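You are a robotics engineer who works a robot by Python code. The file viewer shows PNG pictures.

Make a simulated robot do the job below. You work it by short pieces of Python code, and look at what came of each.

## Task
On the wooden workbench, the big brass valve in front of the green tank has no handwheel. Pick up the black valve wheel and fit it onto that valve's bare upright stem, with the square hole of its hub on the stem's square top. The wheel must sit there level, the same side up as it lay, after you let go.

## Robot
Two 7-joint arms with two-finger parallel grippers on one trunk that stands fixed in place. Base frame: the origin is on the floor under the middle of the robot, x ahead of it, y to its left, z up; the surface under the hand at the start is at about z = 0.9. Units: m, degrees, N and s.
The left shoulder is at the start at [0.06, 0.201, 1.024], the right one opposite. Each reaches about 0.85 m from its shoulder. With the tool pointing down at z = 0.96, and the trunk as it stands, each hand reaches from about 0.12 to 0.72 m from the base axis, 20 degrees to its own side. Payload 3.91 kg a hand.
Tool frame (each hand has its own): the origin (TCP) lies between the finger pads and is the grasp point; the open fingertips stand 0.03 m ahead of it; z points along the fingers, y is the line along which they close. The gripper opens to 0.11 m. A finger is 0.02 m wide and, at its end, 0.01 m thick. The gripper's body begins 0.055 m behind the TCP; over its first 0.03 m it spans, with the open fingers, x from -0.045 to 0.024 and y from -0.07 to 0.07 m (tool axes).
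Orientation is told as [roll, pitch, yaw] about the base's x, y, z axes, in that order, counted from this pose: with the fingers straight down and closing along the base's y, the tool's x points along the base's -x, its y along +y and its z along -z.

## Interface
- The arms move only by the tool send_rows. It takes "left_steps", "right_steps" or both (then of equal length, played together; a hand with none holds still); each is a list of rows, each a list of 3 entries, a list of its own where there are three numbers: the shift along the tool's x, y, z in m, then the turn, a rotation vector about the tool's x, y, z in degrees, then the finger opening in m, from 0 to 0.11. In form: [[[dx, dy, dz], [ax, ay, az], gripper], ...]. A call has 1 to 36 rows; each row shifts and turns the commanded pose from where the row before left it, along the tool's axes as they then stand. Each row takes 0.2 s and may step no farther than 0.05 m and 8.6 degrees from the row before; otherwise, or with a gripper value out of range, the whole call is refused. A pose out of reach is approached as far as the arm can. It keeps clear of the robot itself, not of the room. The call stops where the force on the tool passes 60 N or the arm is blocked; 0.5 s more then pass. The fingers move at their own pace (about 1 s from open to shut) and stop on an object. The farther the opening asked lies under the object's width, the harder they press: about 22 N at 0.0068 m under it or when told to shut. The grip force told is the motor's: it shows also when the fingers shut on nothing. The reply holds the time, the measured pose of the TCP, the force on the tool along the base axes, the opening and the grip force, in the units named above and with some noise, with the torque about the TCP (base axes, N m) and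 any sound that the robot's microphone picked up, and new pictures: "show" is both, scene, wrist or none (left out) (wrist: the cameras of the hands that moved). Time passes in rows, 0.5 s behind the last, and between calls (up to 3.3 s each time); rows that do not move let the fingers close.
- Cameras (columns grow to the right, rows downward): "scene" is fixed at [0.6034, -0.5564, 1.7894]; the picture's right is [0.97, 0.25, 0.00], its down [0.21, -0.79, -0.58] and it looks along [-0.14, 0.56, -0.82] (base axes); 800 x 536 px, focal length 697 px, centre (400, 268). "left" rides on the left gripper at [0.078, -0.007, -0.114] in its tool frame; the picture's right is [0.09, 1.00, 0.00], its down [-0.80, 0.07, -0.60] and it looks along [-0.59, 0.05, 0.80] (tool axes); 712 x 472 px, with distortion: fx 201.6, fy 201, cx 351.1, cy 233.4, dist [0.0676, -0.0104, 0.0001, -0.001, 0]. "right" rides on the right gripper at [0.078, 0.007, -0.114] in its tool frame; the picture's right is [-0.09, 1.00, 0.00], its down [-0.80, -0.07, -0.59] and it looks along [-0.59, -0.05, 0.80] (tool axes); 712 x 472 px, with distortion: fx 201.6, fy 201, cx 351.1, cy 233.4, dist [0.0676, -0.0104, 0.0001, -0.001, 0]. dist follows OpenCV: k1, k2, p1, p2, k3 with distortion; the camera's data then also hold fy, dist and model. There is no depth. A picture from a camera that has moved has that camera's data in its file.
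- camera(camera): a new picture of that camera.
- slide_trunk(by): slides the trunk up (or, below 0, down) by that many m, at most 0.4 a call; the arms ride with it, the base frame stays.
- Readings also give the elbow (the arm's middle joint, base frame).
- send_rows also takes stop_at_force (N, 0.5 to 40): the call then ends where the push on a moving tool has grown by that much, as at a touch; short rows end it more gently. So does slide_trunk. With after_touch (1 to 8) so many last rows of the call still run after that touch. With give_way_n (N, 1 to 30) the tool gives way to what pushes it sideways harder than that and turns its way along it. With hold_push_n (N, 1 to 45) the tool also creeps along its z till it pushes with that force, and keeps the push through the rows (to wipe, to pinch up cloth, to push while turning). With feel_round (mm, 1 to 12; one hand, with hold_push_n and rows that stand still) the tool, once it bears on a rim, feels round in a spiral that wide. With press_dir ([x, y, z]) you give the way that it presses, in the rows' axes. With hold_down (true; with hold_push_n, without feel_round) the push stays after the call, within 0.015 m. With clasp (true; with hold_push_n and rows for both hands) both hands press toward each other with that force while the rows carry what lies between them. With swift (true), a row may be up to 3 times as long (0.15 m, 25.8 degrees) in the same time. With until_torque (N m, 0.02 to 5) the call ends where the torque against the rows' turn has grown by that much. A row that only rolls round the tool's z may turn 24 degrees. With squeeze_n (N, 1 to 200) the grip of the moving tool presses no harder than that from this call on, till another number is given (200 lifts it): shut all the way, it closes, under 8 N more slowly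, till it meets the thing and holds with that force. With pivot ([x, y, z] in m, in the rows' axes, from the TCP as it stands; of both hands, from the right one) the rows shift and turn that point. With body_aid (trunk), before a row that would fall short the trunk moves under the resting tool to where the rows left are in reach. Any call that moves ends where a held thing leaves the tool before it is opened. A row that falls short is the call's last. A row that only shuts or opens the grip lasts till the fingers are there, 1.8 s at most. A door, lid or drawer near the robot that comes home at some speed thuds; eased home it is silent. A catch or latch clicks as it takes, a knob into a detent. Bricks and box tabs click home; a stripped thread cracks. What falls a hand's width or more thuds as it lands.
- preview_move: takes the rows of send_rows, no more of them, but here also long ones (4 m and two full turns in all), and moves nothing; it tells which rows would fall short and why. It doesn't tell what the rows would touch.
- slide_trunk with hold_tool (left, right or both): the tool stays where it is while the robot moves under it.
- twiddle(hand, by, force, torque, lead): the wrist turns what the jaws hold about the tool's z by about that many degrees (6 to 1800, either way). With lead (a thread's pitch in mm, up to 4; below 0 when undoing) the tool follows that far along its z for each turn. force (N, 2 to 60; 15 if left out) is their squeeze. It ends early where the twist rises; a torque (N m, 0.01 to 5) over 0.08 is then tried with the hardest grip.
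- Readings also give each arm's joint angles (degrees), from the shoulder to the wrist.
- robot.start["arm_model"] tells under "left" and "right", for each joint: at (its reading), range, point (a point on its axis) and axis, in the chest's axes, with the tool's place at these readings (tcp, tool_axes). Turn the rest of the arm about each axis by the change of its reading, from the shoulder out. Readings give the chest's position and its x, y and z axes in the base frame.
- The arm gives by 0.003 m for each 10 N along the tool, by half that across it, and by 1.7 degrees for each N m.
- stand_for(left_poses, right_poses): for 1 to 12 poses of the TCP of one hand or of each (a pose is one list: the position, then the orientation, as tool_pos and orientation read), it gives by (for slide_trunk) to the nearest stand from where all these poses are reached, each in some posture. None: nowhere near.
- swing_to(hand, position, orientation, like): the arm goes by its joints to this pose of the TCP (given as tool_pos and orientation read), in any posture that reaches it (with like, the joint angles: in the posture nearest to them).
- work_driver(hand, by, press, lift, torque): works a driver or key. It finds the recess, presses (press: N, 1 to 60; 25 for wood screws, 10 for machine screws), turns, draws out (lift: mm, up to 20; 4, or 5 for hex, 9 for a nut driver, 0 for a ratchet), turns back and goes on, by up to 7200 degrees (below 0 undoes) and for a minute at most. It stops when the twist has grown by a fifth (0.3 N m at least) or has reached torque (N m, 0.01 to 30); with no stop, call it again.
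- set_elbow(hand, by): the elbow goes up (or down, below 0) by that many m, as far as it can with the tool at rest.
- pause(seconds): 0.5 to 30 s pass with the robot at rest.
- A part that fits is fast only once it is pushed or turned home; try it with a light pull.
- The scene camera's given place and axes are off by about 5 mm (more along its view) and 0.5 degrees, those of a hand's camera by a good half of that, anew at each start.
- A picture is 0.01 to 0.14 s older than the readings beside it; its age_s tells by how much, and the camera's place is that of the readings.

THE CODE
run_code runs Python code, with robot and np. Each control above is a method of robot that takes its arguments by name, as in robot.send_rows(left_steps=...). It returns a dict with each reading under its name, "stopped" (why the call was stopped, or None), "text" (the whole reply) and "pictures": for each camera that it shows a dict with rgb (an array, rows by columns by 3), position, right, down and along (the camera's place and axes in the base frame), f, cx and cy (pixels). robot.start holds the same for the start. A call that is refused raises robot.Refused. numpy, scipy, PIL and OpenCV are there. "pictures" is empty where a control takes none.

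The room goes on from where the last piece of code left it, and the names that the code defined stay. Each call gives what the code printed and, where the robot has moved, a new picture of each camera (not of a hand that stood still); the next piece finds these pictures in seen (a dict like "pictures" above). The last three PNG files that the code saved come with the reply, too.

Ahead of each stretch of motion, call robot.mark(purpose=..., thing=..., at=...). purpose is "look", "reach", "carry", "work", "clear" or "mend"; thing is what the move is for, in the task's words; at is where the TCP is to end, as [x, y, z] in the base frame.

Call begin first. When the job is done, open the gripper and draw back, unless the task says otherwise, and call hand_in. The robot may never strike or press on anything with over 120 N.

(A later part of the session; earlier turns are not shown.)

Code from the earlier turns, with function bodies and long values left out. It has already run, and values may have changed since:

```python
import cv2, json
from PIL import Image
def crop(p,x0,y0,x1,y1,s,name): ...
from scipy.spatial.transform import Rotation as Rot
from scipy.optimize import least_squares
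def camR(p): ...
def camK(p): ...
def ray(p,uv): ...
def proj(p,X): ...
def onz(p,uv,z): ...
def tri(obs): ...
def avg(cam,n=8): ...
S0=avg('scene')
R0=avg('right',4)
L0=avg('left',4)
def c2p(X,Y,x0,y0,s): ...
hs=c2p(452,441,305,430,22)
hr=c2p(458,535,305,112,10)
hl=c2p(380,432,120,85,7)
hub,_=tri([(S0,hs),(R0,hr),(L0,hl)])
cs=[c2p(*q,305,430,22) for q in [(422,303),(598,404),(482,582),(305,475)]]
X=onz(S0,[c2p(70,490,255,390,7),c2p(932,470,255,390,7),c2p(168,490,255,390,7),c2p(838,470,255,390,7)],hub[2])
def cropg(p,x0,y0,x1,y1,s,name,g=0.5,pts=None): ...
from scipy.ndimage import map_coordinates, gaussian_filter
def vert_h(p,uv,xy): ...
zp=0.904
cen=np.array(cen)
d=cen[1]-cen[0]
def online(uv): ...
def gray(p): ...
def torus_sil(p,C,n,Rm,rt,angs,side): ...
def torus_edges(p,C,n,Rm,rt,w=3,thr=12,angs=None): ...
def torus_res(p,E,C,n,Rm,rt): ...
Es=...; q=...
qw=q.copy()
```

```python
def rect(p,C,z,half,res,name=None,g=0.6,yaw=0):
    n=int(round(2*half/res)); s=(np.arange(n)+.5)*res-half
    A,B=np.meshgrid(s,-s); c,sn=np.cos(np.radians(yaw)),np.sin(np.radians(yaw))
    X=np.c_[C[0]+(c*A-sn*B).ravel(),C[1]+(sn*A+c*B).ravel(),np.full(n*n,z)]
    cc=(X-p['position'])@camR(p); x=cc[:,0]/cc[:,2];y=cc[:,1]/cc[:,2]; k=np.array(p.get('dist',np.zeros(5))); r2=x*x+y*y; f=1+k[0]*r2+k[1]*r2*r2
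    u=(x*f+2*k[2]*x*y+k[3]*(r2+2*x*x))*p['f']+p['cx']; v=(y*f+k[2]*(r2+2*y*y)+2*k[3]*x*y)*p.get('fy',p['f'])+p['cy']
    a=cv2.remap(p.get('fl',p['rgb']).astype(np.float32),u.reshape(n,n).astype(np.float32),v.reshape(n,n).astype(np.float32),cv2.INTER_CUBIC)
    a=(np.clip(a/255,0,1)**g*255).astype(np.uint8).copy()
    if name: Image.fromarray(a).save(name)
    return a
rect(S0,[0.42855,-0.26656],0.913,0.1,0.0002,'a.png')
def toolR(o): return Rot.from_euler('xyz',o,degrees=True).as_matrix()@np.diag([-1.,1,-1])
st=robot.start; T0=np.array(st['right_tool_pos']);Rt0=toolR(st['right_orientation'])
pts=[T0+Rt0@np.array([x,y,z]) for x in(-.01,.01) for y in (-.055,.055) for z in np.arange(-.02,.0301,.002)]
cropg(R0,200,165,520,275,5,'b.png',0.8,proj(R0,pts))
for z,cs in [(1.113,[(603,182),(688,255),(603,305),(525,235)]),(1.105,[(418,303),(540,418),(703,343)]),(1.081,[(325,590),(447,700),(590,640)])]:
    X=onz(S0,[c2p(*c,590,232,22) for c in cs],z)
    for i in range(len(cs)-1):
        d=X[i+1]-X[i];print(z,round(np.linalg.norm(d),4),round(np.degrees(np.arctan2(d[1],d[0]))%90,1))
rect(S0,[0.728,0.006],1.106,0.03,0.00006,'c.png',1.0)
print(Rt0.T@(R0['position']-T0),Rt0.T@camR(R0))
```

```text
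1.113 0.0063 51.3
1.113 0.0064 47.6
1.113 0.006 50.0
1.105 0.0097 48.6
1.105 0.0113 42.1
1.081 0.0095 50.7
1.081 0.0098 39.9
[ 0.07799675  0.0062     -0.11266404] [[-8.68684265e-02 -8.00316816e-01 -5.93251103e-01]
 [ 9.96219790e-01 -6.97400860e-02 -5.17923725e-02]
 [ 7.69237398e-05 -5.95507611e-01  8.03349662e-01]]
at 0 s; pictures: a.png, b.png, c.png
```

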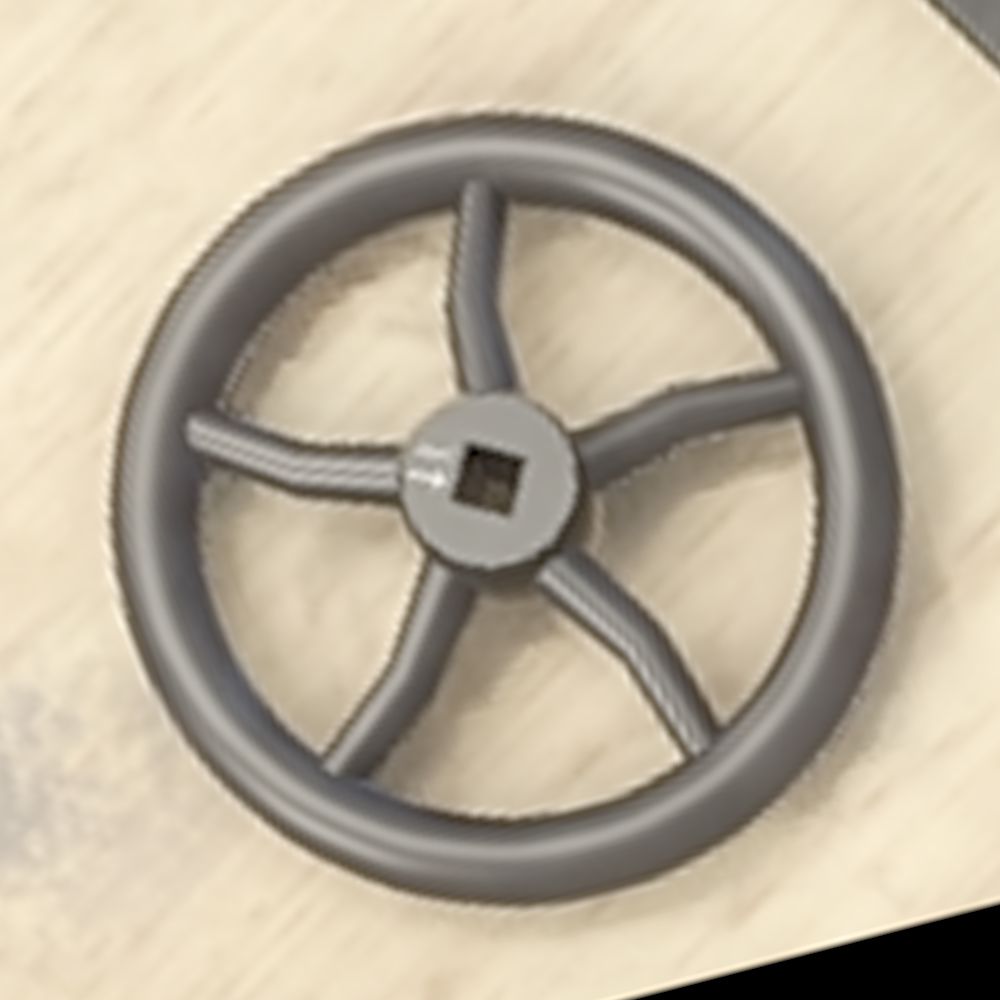

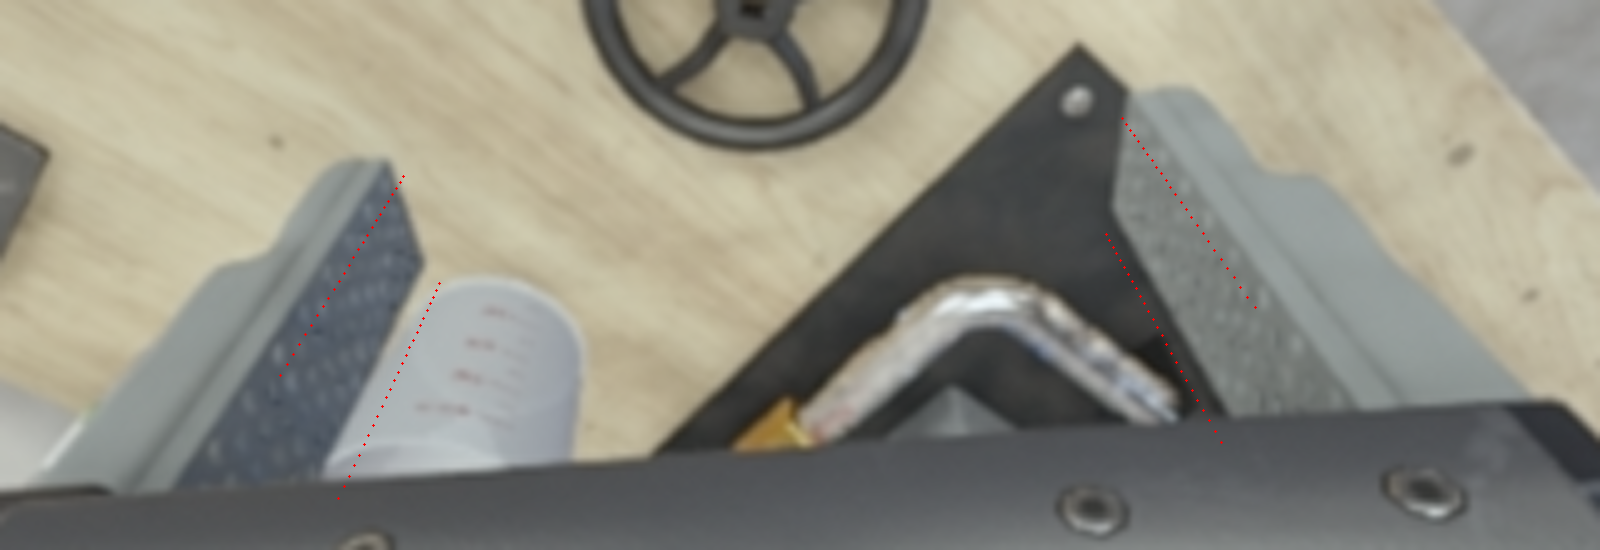

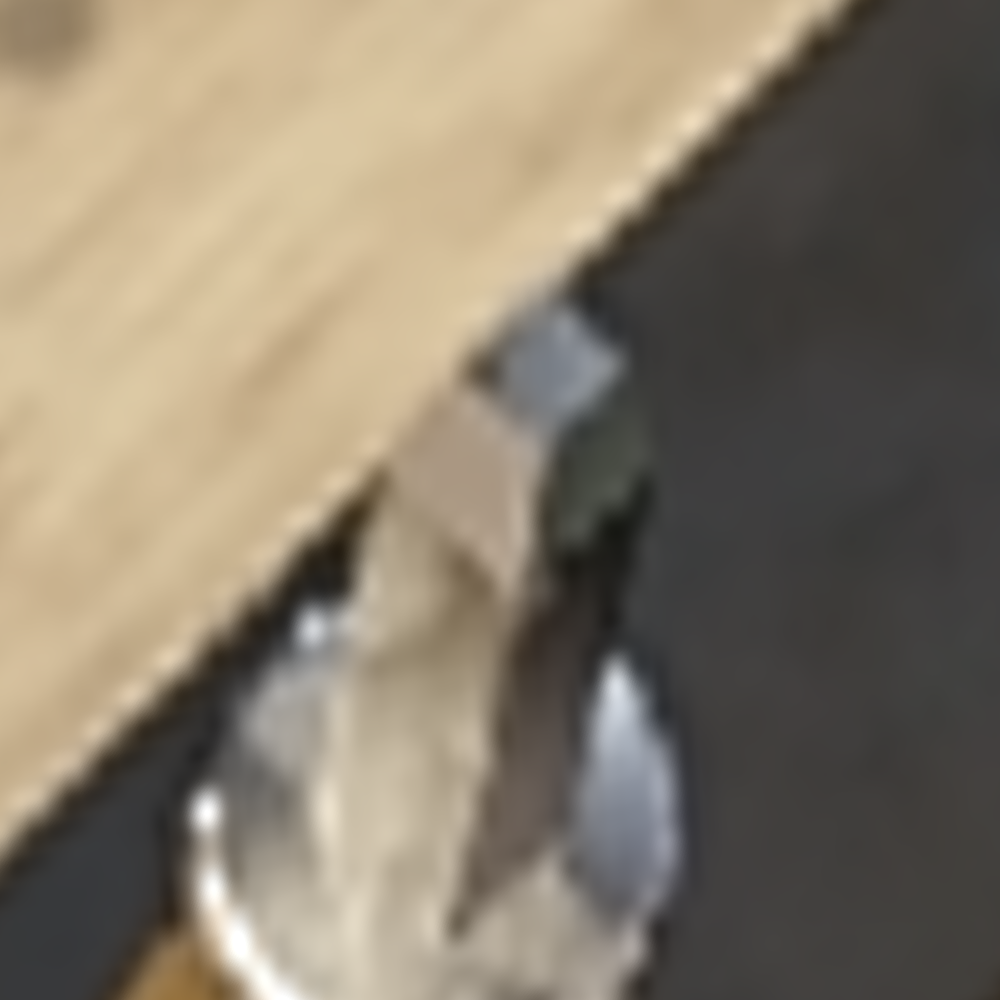

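```python
TL=np.array(st['left_tool_pos']);RL=toolR(st['left_orientation'])
pts=[TL+RL@np.array([x,y,z]) for x in(-.01,.01) for y in (-.055,.055) for z in np.arange(-.02,.0301,.002)]
cropg(L0,200,165,520,275,5,'b.png',0.8,proj(L0,pts))
from scipy.spatial.transform import Slerp
def mkrows(p0,Rr0,poses):
    rows=[];p,R=np.array(p0,float),Rr0
    for q,Rq,g in poses:
        rows.append([(R.T@(np.array(q)-p)).tolist(),Rot.from_matrix(R.T@Rq).as_rotvec(degrees=True).tolist(),float(g)]);p,R=np.array(q,float),Rq
    return rows
for t in (35,40,45):
    Rg=toolR([0,-t,23]);Rp=toolR([0,-t,-5])
    g=np.array([.429,-.267,.918])-Rg[:,2]*.03; pl=np.array([.728,.006,1.15])-Rp[:,2]*.03
    poses=[(g+[0,0,.05],Rg,.06),(g,Rg,.06),(g+[0.03,0.03,.2],Rg,.06),(pl,Rp,.06),(pl-[0,0,.055],Rp,.06)]
    print(t,robot.preview_move(right_steps=mkrows(T0,Rt0,poses))['text'])
    print(robot.stand_for(right_poses=[[*g,0,-t,23],[*pl,0,-t,-5]])['text'])
```

```text
35 right hand would fall short: row 4 (row 4: joint 4 at its end (1 is at the shoulder); short by 0.008 m and 1.0 degrees; another posture of the arm reaches the last pose; with body_aid the robot looks for a place from which the rows are in reach)
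by: 0.1
40 every row is in reach
by: 0.1
45 every row is in reach
by: 0.1
at 0 s; pictures: scene, b.png
```

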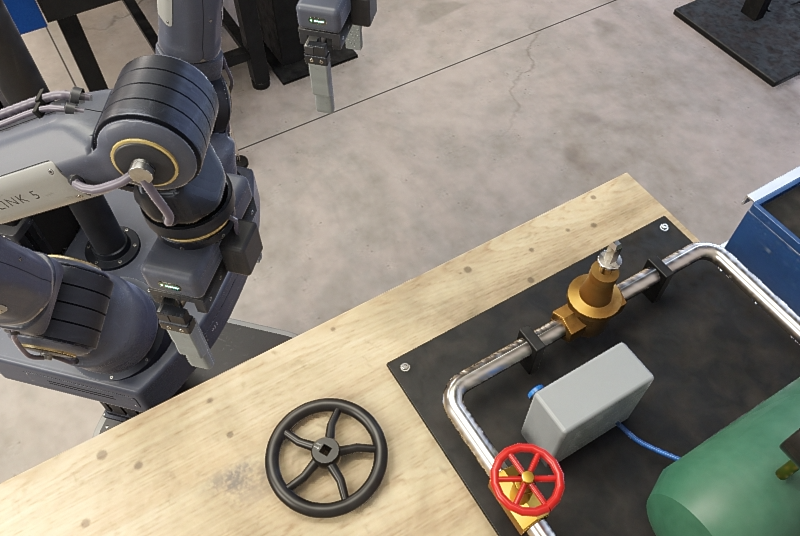

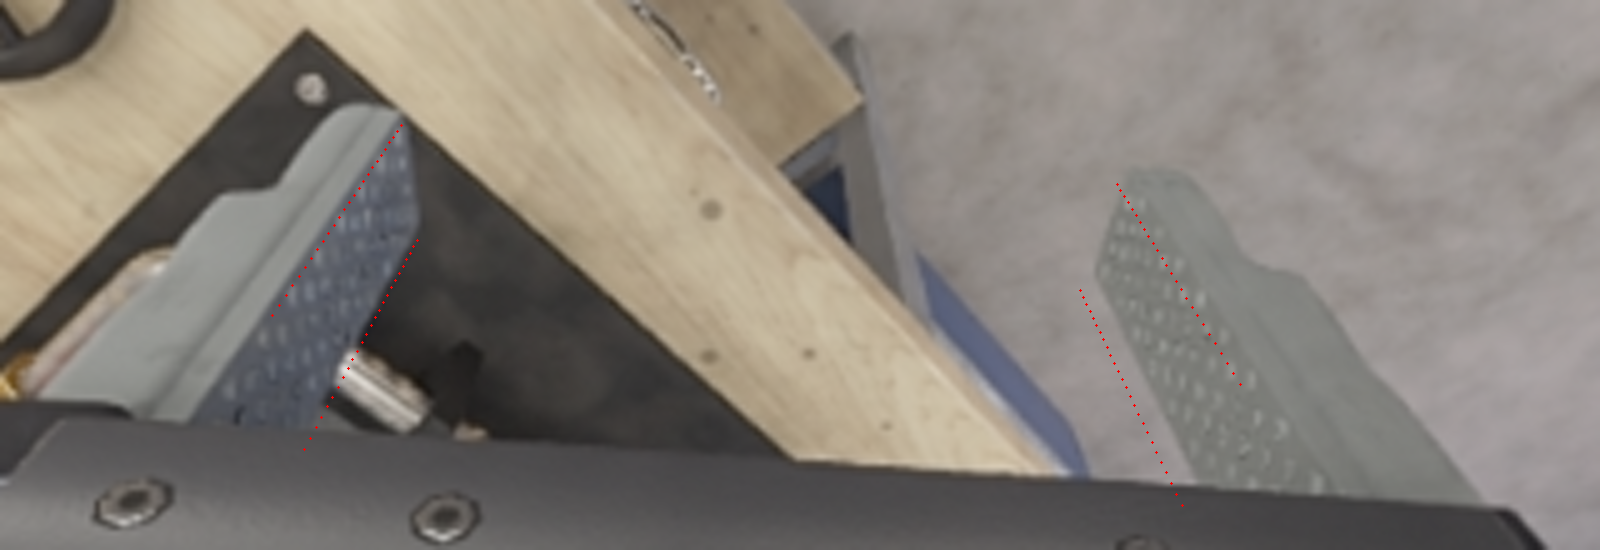

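```python
cmd={'p':T0.copy(),'R':Rt0.copy(),'g':0.11}
def ease(n):
    s=np.arange(1,n+1)/n; return (1-np.cos(np.pi*s))/2
def line(q,Rq,g,n):
    sl=Slerp([0,1],Rot.from_matrix([cmd['R'],Rq]))
    return [(cmd['p']+(np.array(q)-cmd['p'])*s,sl(min(s,1)).as_matrix(),cmd['g']+(g-cmd['g'])*s) for s in ease(n)]
def go(poses,**kw):
    global last
    last=robot.send_rows(right_steps=mkrows(cmd['p'],cmd['R'],poses),**kw)
    cmd.update(p=np.array(poses[-1][0]),R=poses[-1][1],g=poses[-1][2])
    print('\n'.join(l for l in last['text'].split('\n') if not l.startswith('left'))); print('stopped',last['stopped'],'cmd',cmd['p'].round(4))
    return last
Rg=toolR([0,-40,24])
pre=np.array([.429,-.267,.960])-Rg[:,2]*.03
robot.mark(purpose='reach',thing='black valve wheel',at=pre.round(4).tolist())
go(line(pre,Rg,.056,12))
r1=last
R1=avg('right',6);S1=avg('scene',4)
cropg(R1,230,90,470,290,5,'a.png',0.6)
```

```text
time_s: 3.5
right_tool_pos: [0.4111, -0.2741, 0.9838]
right_orientation: [0.2, -39.8, 24.0]
right_contact_force: [-0.2, -0.4, -0.5]
right_torque: [-0.01, -0.03, -0.02]
right_grip_width: 0.0569
right_gripper_force: 0.0
right_joint angles: [-0.2, -1.7, -18.5, 127.9, 26.3, 21.1, -70.9]
right_elbow: [0.0506, -0.3186, 1.341]
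right joints allow a turn about the tool's z of: [240.0, -100.0]
trunk travel left (down, up): [-0.468, 0.122]
chest position: [0.0018, -0.0001, 1.0243]
chest axes: [[1.0, 0.0, -0.0011], [0.0, 1.0, 0.0005], [0.0011, -0.0005, 1.0]]
stopped None cmd [ 0.4114 -0.2748  0.983 ]
at 4 s; pictures: scene, right, a.png
```

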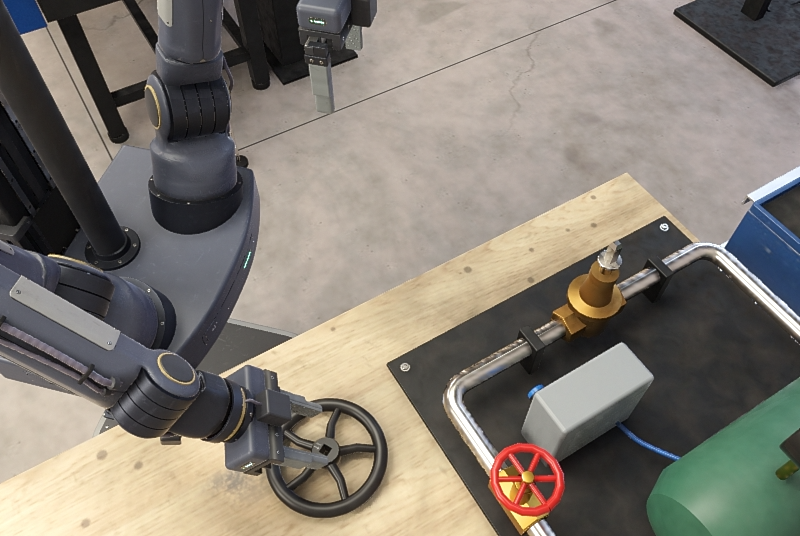

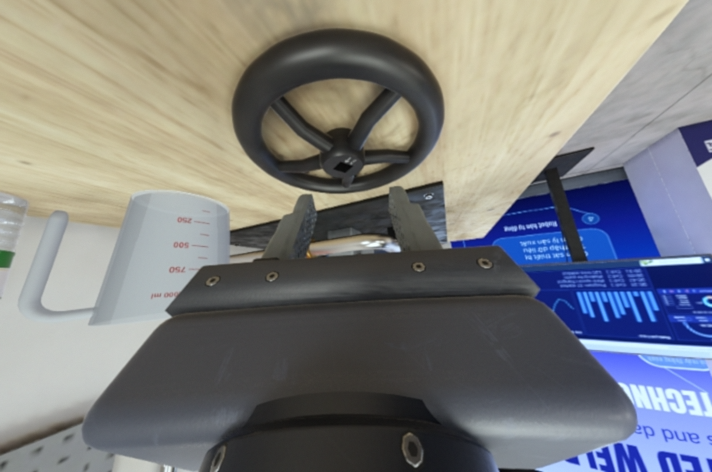

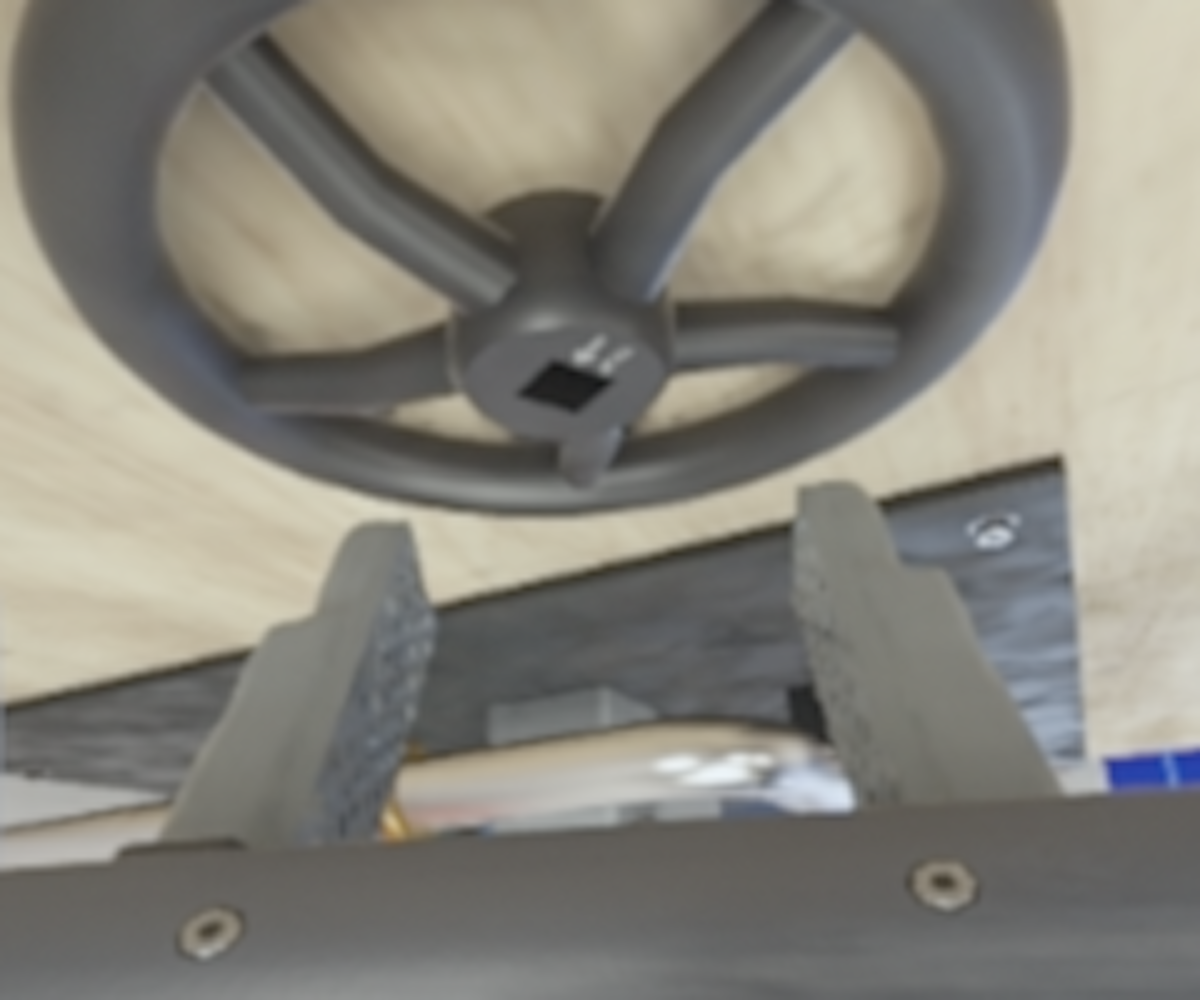

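```python
def fit_torus(p,C,n=(0,0,1),Rm=.0707,rt=.0087,angs=None,thr=8,free_n=True,w0=6):
    n=np.array(n,float);x=np.r_[C,n[:2]/n[2],rt]
    for it in range(5):
        E=torus_edges(p,x[:3],[x[3],x[4],1],Rm,x[5],w=[w0,4,3,2,2][it],thr=thr,angs=angs)
        r=least_squares(lambda y:np.r_[torus_res(p,E,y[:3],[y[3],y[4],1],Rm,y[5]),(y[3:5]-n[:2]/n[2])*(0 if free_n else 1e5)],x,loss='cauchy',f_scale=.3,x_scale=[.001]*3+[.01,.01,.001]);x=r.x
    return x,np.median(abs(r.fun)),E
x1,e,E1=fit_torus(R1,qw[:3]);print(x1.round(5),e,len(E1))
cropg(R1,305,115,385,195,14,'a.png',0.5)
cropg(R1,285,175,415,235,10,'b.png',0.7)
cropg(S1,265,385,365,485,11,'c.png',0.7)
```

```text
[ 0.43151 -0.27125  0.90676  0.01013  0.00692  0.00874] 0.20031916271076244 215
at 4 s; pictures: a.png, b.png, c.png
```

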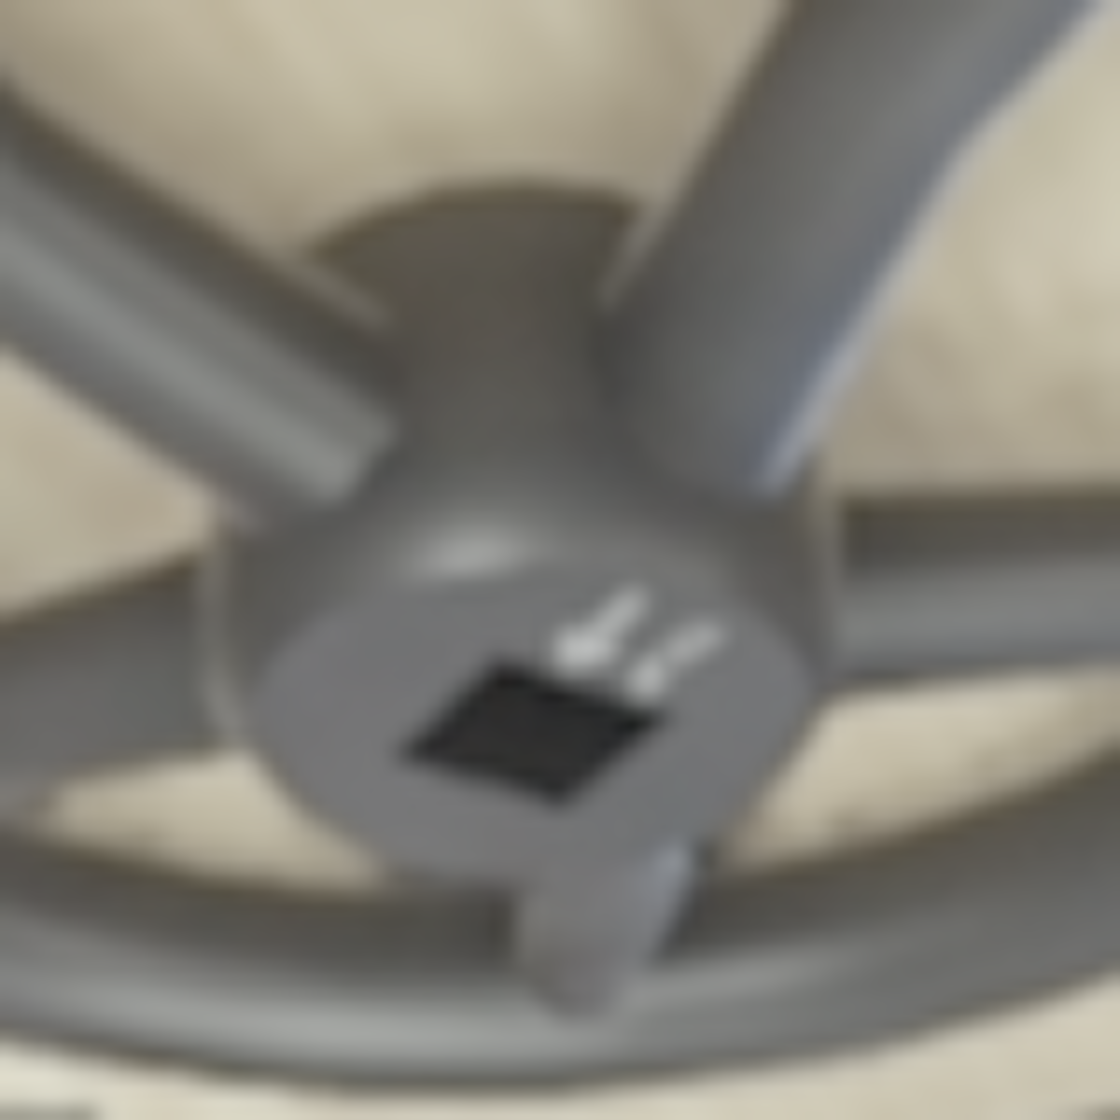

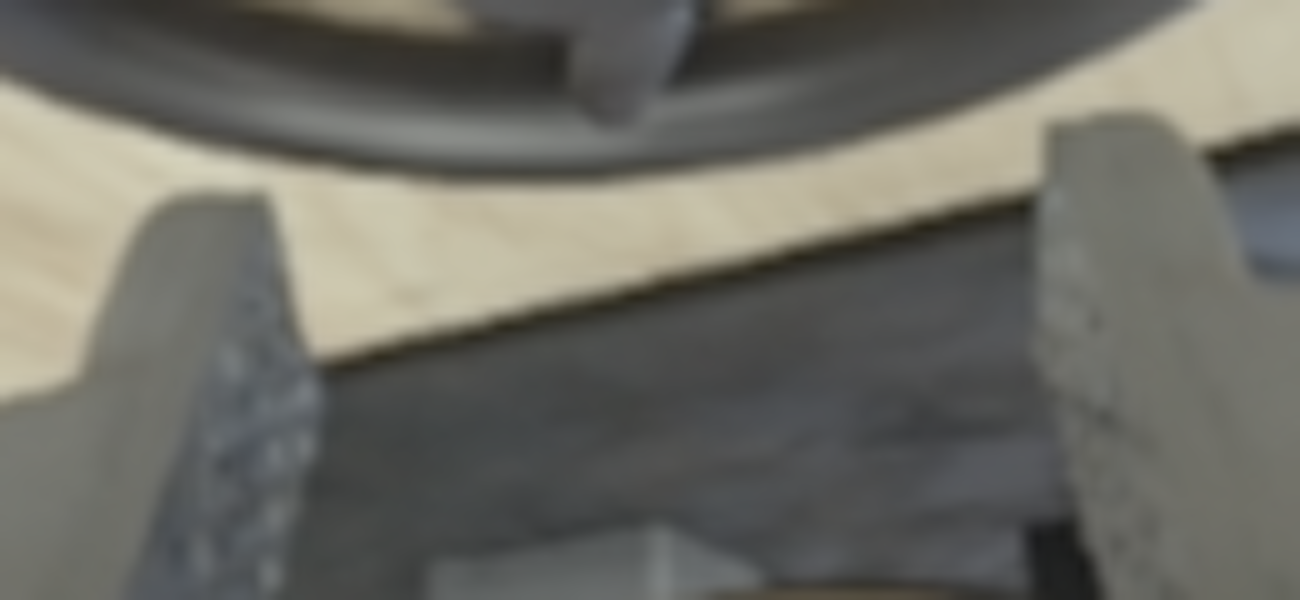

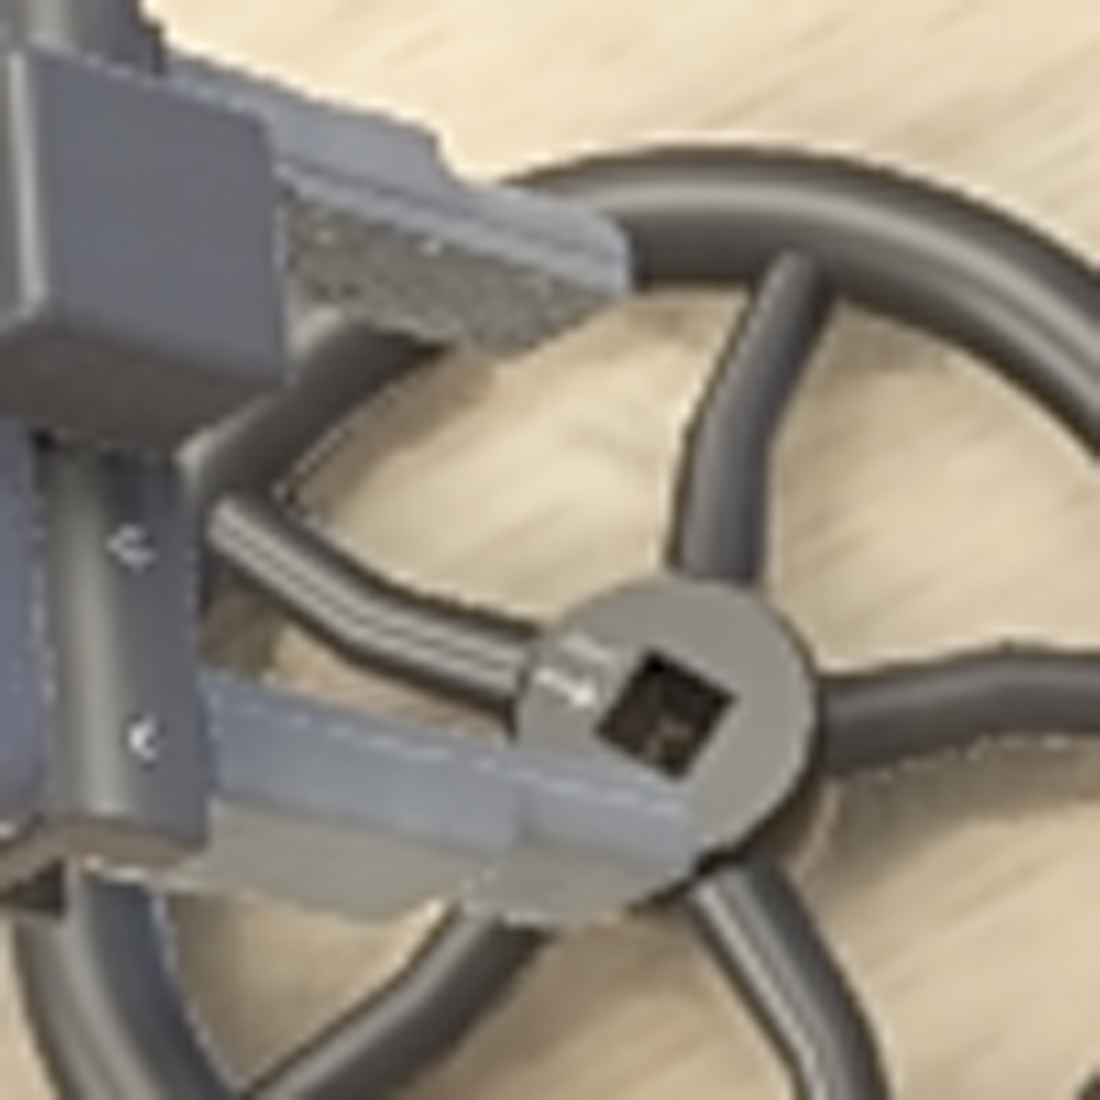

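```python
def frame(x):
    n=np.array([x[3],x[4],1.]);n/=np.linalg.norm(n);e1=np.cross([0,1,0],n);e1/=np.linalg.norm(e1);return np.array(x[:3]),np.c_[e1,np.cross(n,e1),n]
def rel(p,C,F):
    q=dict(p);M=F.T@camR(p);q.update(position=F.T@(p['position']-C),right=M[:,0],down=M[:,1],along=M[:,2]);return q
W1=rel(R1,*frame(x1))
hc=[c2p(*c,305,115,14) for c in [(497,657),(672,712),(562,808),(395,757)]]
def sq(a,yaw,z,c=(0,0)): 
    an=np.radians(yaw+45+90*np.arange(4));return np.c_[c[0]+a/2**.5*np.cos(an),c[1]+a/2**.5*np.sin(an),np.full(4,z)]
h,e=vert_h(W1,np.mean(hc,0),(0,0));print(h,e)
X=onz(W1,hc,h);print(X.mean(0))
for i in range(4):
    d=X[(i+1)%4]-X[i];print(np.linalg.norm(d),np.degrees(np.arctan2(d[1],d[0]))%90)
def circ(r,z,c=(0,0),n=90): 
    a=np.linspace(0,2*np.pi,n);return np.c_[c[0]+r*np.cos(a),c[1]+r*np.sin(a),np.full(n,z)]
pts=np.vstack([circ(.0176,h),circ(.0195,h-.004),circ(.0176,-.0087)])
cropg(R1,305,115,385,195,14,'a.png',0.5,proj(W1,pts))
angs=np.radians(np.arange(0,360,2))
cropg(R1,220,15,460,205,5,'b.png',0.6,np.vstack([proj(R1,torus_sil(R1,x1[:3],[x1[3],x1[4],1],.0707,x1[5],angs,s)) for s in(1,-1)]))
T1=np.array(r1['right_tool_pos']);Rt1=toolR(r1['right_orientation'])
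CT1=rel(R1,T1,Rt1);CT0=rel(R0,T0,Rt0);print(CT1['position'],CT0['position'])
def tips(CT,uvs,w):
    r=least_squares(lambda q:np.r_[proj(CT,q+[0,-w/2,0])-uvs[0],proj(CT,q+[0,w/2,0])-uvs[1]],np.array([0,0,.03]));return r.x.round(4),r.fun.round(1)
print(tips(CT1,[c2p(268,192,285,175,10),c2p(1046,122,285,175,10)],.0569),tips(CT1,[c2p(325,395,285,175,10),c2p(1035,335,285,175,10)],.0569))
print(tips(CT0,[c2p(386,159,200,165,5),c2p(1128,92,200,165,5)],.11),tips(CT0,[c2p(425,265,200,165,5),c2p(1113,205,200,165,5)],.11))
CL=rel(L0,TL,RL)
print(tips(CL,[c2p(403,107,200,165,5),c2p(1128,170,200,165,5)],.11),tips(CL,[c2p(420,220,200,165,5),c2p(1094,272,200,165,5)],.11))
```

```text
32049153.612296835 [  78.59203911 1228.78652082]
[-49626868.33251448 -17781825.1217435   32049153.61229683]
4125470.277411752 77.07171873463543
4204166.882597296 76.11656863555308
4135507.8958307495 75.49880599753136
4090821.353299017 75.97132027963798
[ 0.07771499  0.00631619 -0.11223683] [ 0.07799675  0.0062     -0.11266404]
(array([ 0.0155, -0.0002,  0.025 ]), array([-0. , -0.3,  0. ,  0.3])) (array([-0.0038, -0.0001,  0.028 ]), array([-0. , -0.3,  0. ,  0.3]))
(array([ 0.0147, -0.0005,  0.0275]), array([-0. , -0.7,  0.1,  0.7])) (array([-0.0041, -0.0002,  0.0277]), array([-0.1, -0.8,  0.1,  0.8]))
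(array([0.0129, 0.0008, 0.0296]), array([-0. ,  0.3,  0. , -0.3])) (array([-0.006 ,  0.0011,  0.0296]), array([-0.,  0.,  0., -0.]))
at 4 s; pictures: a.png, b.png
```

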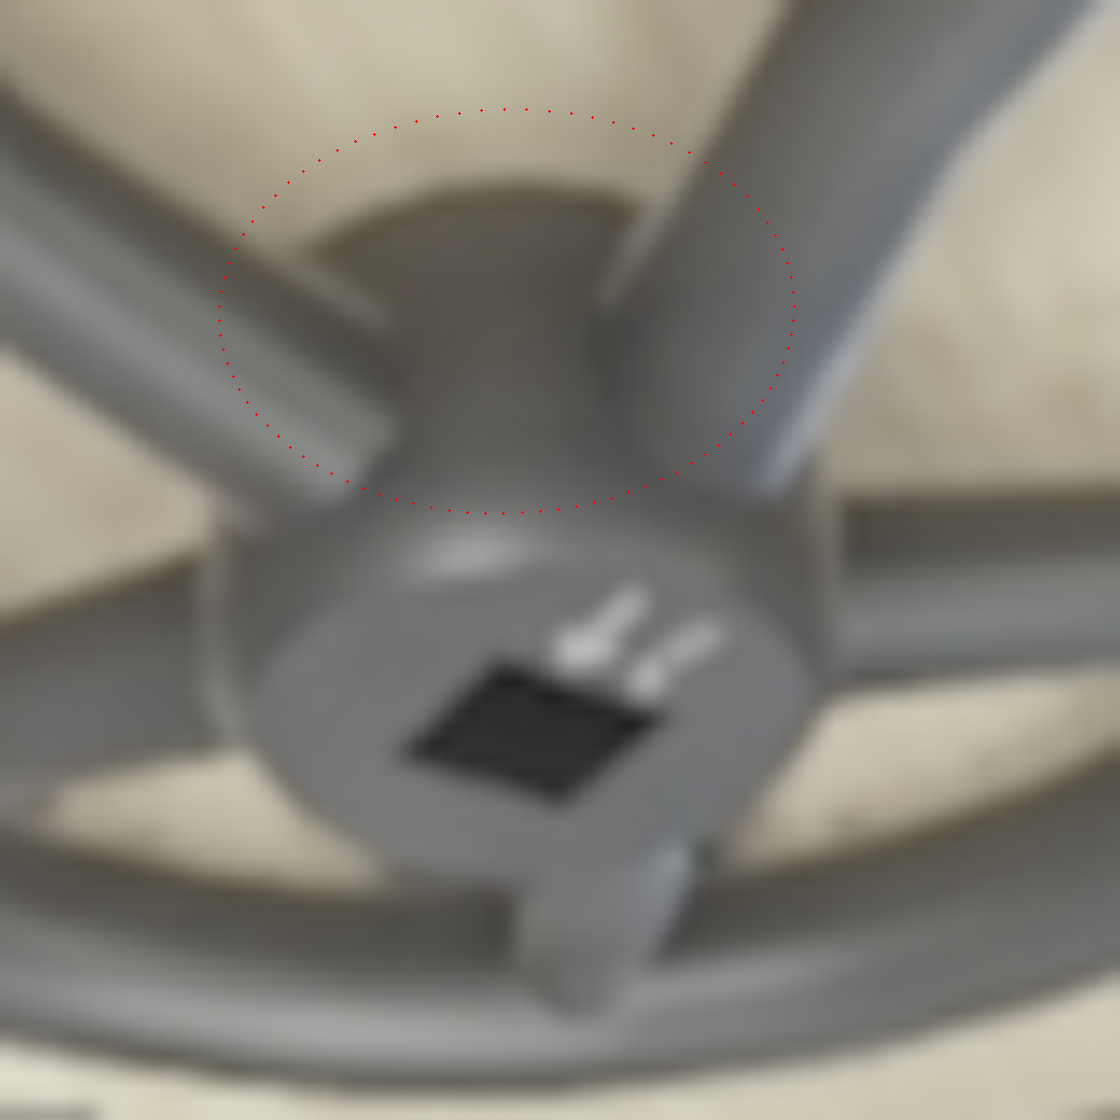

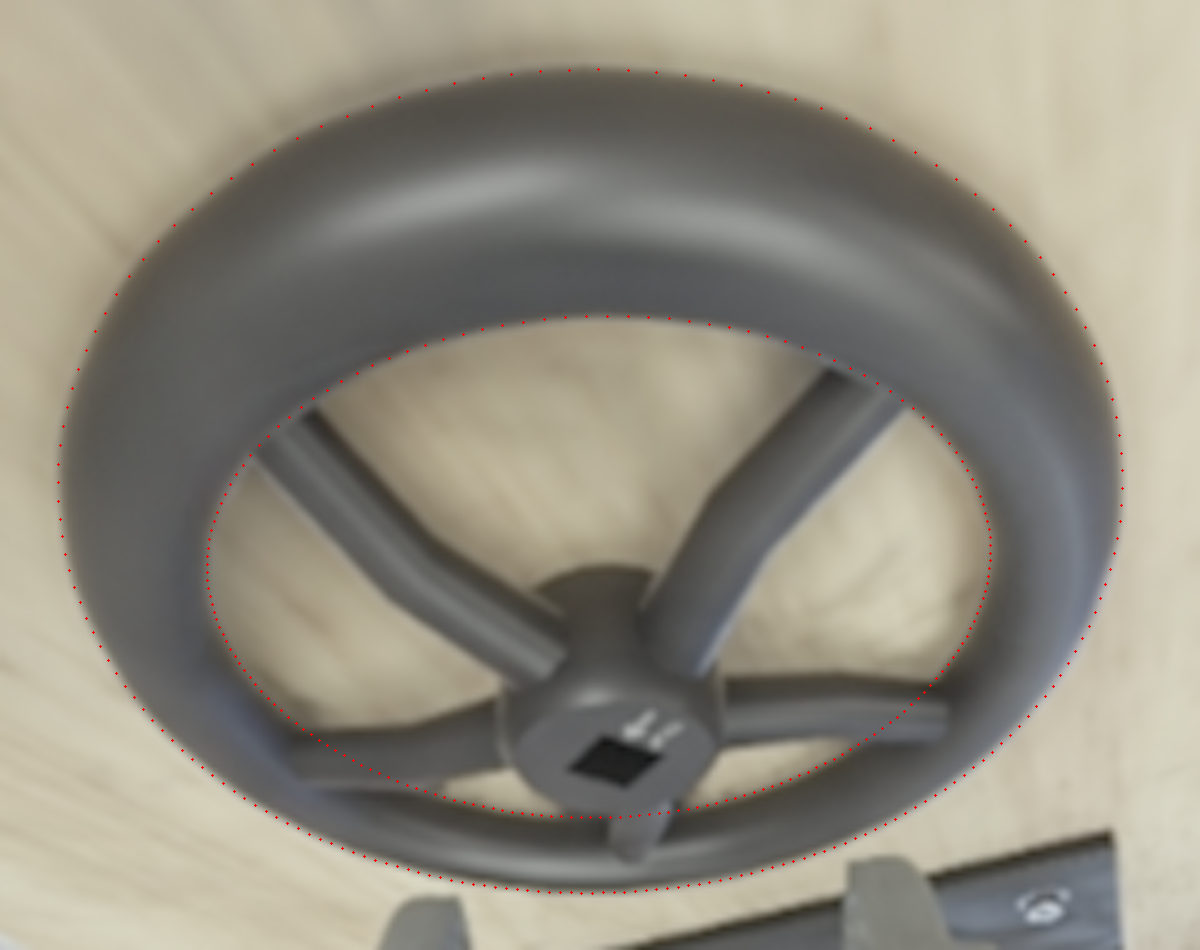

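```python
def vert_h(p,uv,xy):
    d=ray(p,uv);t=((np.array(xy[:2])-p['position'][:2])@d[:2])/(d[:2]@d[:2]);z0=p['position'][2]+t*d[2]
    r=least_squares(lambda z:proj(p,[xy[0],xy[1],z[0]])-uv,[z0],x_scale=.001); return r.x[0],r.fun
h,e=vert_h(W1,np.mean(hc,0),(0,0));print(h,e)
X=onz(W1,hc,h);print(X.mean(0))
for i in range(4):
    d=X[(i+1)%4]-X[i];print(np.linalg.norm(d),np.degrees(np.arctan2(d[1],d[0]))%90)
WS=rel(S0,np.array([0.42855,-0.26656,qw[2]]),np.eye(3))
# inner spoke segments: straight cone from r=.018 to r=.04
def spoke_sil(p,q,k,t,side):
    a0,z0,a1,z1,ra,rb=q
    A=np.c_[.018*np.cos(np.radians(a0+72*k)),.018*np.sin(np.radians(a0+72*k)),z0+0*k];B=np.c_[.04*np.cos(np.radians(a1+72*k)),.04*np.sin(np.radians(a1+72*k)),z1+0*k]
    c=A+(B-A)*t[:,None];m=np.cross(B-A,c-p['position']);m/=np.linalg.norm(m,axis=1)[:,None]
    return c+m*(side*(ra+(rb-ra)*t))[:,None]
def spoke_edges(p,q,ks,w,thr=10):
    K,T,Sd=[a.ravel() for a in np.meshgrid(ks,np.linspace(.25,.85,8),[1.,-1.])]
    u=proj(p,spoke_sil(p,q,K,T,Sd));u2=proj(p,spoke_sil(p,q,K,T+.01,Sd));u3=proj(p,spoke_sil(p,q,K,T,Sd*1.1))
    t=u2-u;t/=np.linalg.norm(t,axis=1)[:,None];nn=np.c_[t[:,1],-t[:,0]];nn*=np.sign(((u3-u)*nn).sum(1))[:,None];G=gray(p);s=np.arange(-w,w+.01,.1);out=[]
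    for k,tt,sd,c,m in zip(K,T,Sd,u,nn):
        pts=c+np.outer(s,m);g=gaussian_filter(map_coordinates(G,[pts[:,1],pts[:,0]],order=1),5,order=1,mode='nearest')*10;i=g.argmax()
        if g[i]>thr and 0<i<len(s)-1: out.append((k,tt,sd,*pts[i],*m))
    return np.array(out)
def spoke_res(p,q,E): return ((proj(p,spoke_sil(p,q,E[:,0],E[:,1],E[:,2]))-E[:,3:5])*E[:,5:7]).sum(1)
qs=np.array([23,.009,27.5,.005,.0057,.0048,0])
for w in (3,3,2,2):
    dq=lambda q:q[:6]+np.array([1,0,1,0,0,0])*q[6]
    Ea=spoke_edges(WS,qs[:6],[0,1,2,3,4],w);Eb=spoke_edges(W1,dq(qs),[1,2,3,4],w)
    r=least_squares(lambda q:np.r_[spoke_res(WS,q[:6],Ea),spoke_res(W1,dq(q),Eb)],qs,loss='cauchy',f_scale=.4,x_scale=[1,.001,1,.001,.001,.001,1]);qs=r.x
print(qs.round(4),np.median(abs(r.fun)))
pts=np.vstack([circ(.0176,h),circ(.0176,-.005),spoke_sil(W1,dq(qs),Eb[:,0],Eb[:,1],Eb[:,2])])
cropg(R1,295,105,395,195,12,'a.png',0.5,proj(W1,pts))
```

```text
0.018486325163799677 [ 0.09307527 -0.00555841]
[2.34997327e-04 7.22786245e-06 1.84863252e-02]
0.012003189262483371 77.07171873463558
0.01223215958170473 76.11656863555312
0.01203239403806679 75.49880599753128
0.01190237709662103 75.97132027963798
[2.20154e+01 7.60000e-03 2.68762e+01 4.70000e-03 6.20000e-03 5.40000e-03
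 2.21500e-01] 0.10024426151381695
at 4 s; pictures: a.png
```

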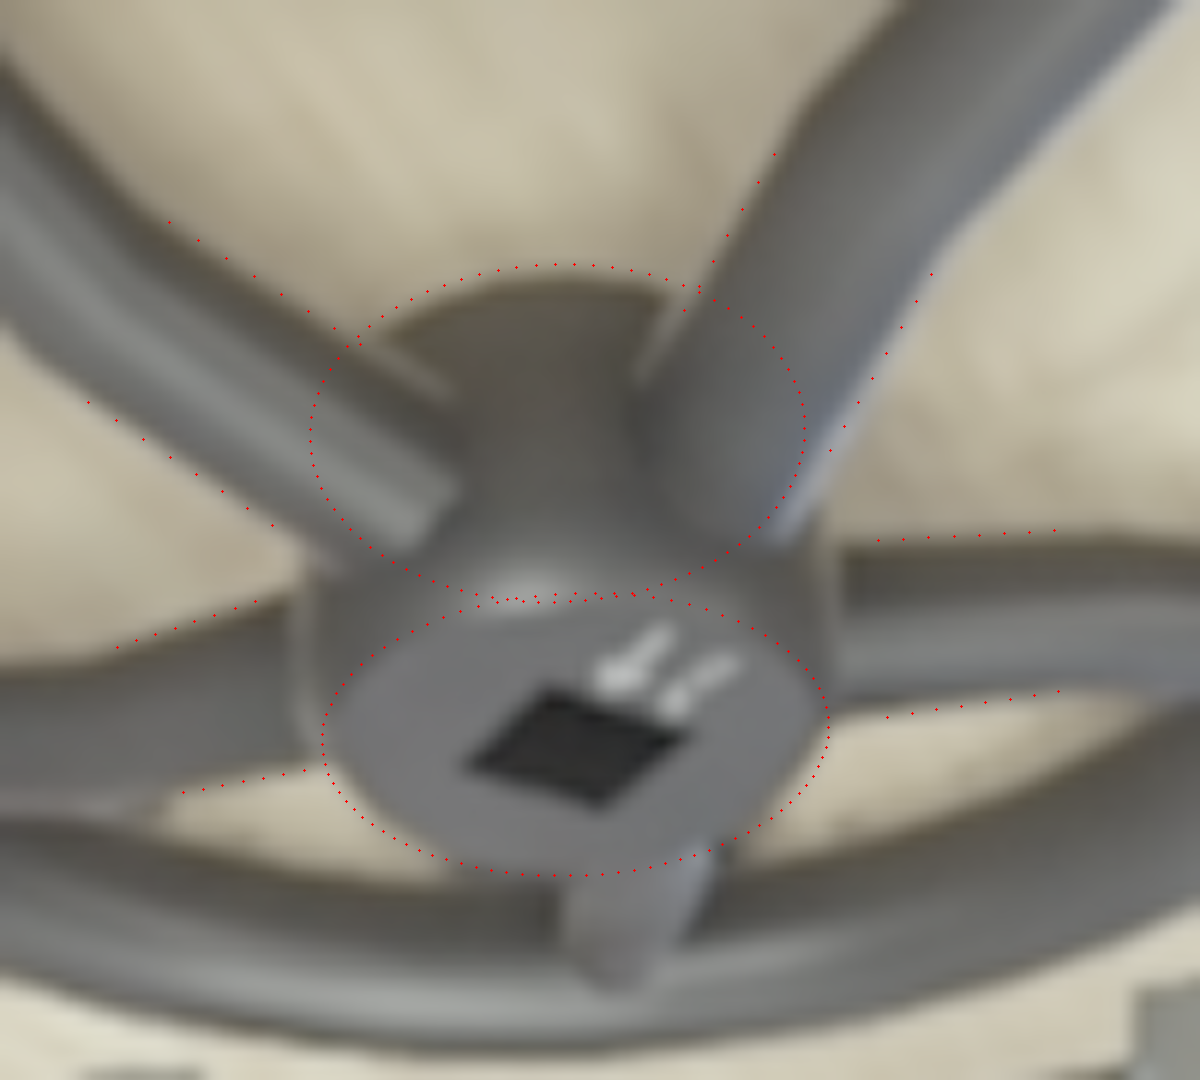

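```python
tipT=np.array([.0055,-.0003,.0275])
Rg=toolR([0,-40,23.3]);hd=np.array([np.cos(np.radians(23.3)),np.sin(np.radians(23.3)),0])
tip=x1[:3]+[0,0,.010]-Rg[:,0]*.001
gp=tip-Rg@tipT-(T1-cmd['p'])*0.5
print(gp)
robot.mark(purpose='reach',thing='black valve wheel',at=gp.round(4).tolist())
r2=go(line(gp,Rg,.046,8),stop_at_force=4)
R2=avg('right',6);S2=avg('scene',4)
cropg(R2,290,150,410,240,10,'a.png',0.55)
cropg(S2,265,395,365,495,11,'c.png',0.7)
x2,e,E2=fit_torus(R2,x1[:3],angs=np.radians(np.arange(23+60,23+300,2)));print(x2.round(5),e,len(E2))
T2=np.array(r2['right_tool_pos']);Rt2=toolR(r2['right_orientation'])
d=T2+Rt2@tipT-x2[:3];print('tip rel wheel h,y,z',d@hd,d@Rg[:,1],d[2],'z0',d[2]-(d@hd)*np.tan(np.radians(40)))
```

```text
[ 0.41987484 -0.27636361  0.9415913 ]
time_s: 5.9
right_tool_pos: [0.4178, -0.2756, 0.9436]
right_orientation: [0.1, -40.2, 23.3]
right_contact_force: [-1.5, -0.1, 2.2]
right_torque: [-0.05, -0.05, -0.02]
right_grip_width: 0.047
right_gripper_force: 0.1
right_joint angles: [4.7, 5.9, -17.9, 129.5, 54.2, 16.9, -100.8]
right_elbow: [0.0944, -0.3192, 1.338]
right joints allow a turn about the tool's z of: [280.0, -80.0]
trunk travel left (down, up): [-0.468, 0.122]
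chest position: [0.0017, -0.0001, 1.0244]
chest axes: [[1.0, 0.0, -0.001], [0.0, 1.0, 0.0004], [0.001, -0.0004, 1.0]]
stopped None cmd [ 0.4199 -0.2764  0.9416]
[ 0.43028 -0.27083  0.90664  0.01119  0.00734  0.00884] 0.2086230584515119 206
tip rel wheel h,y,z 0.00020212952382571623 0.0003051441292543644 0.01240818230897589 z0 0.012238575500083693
at 6 s; pictures: scene, right, a.png, c.png
```

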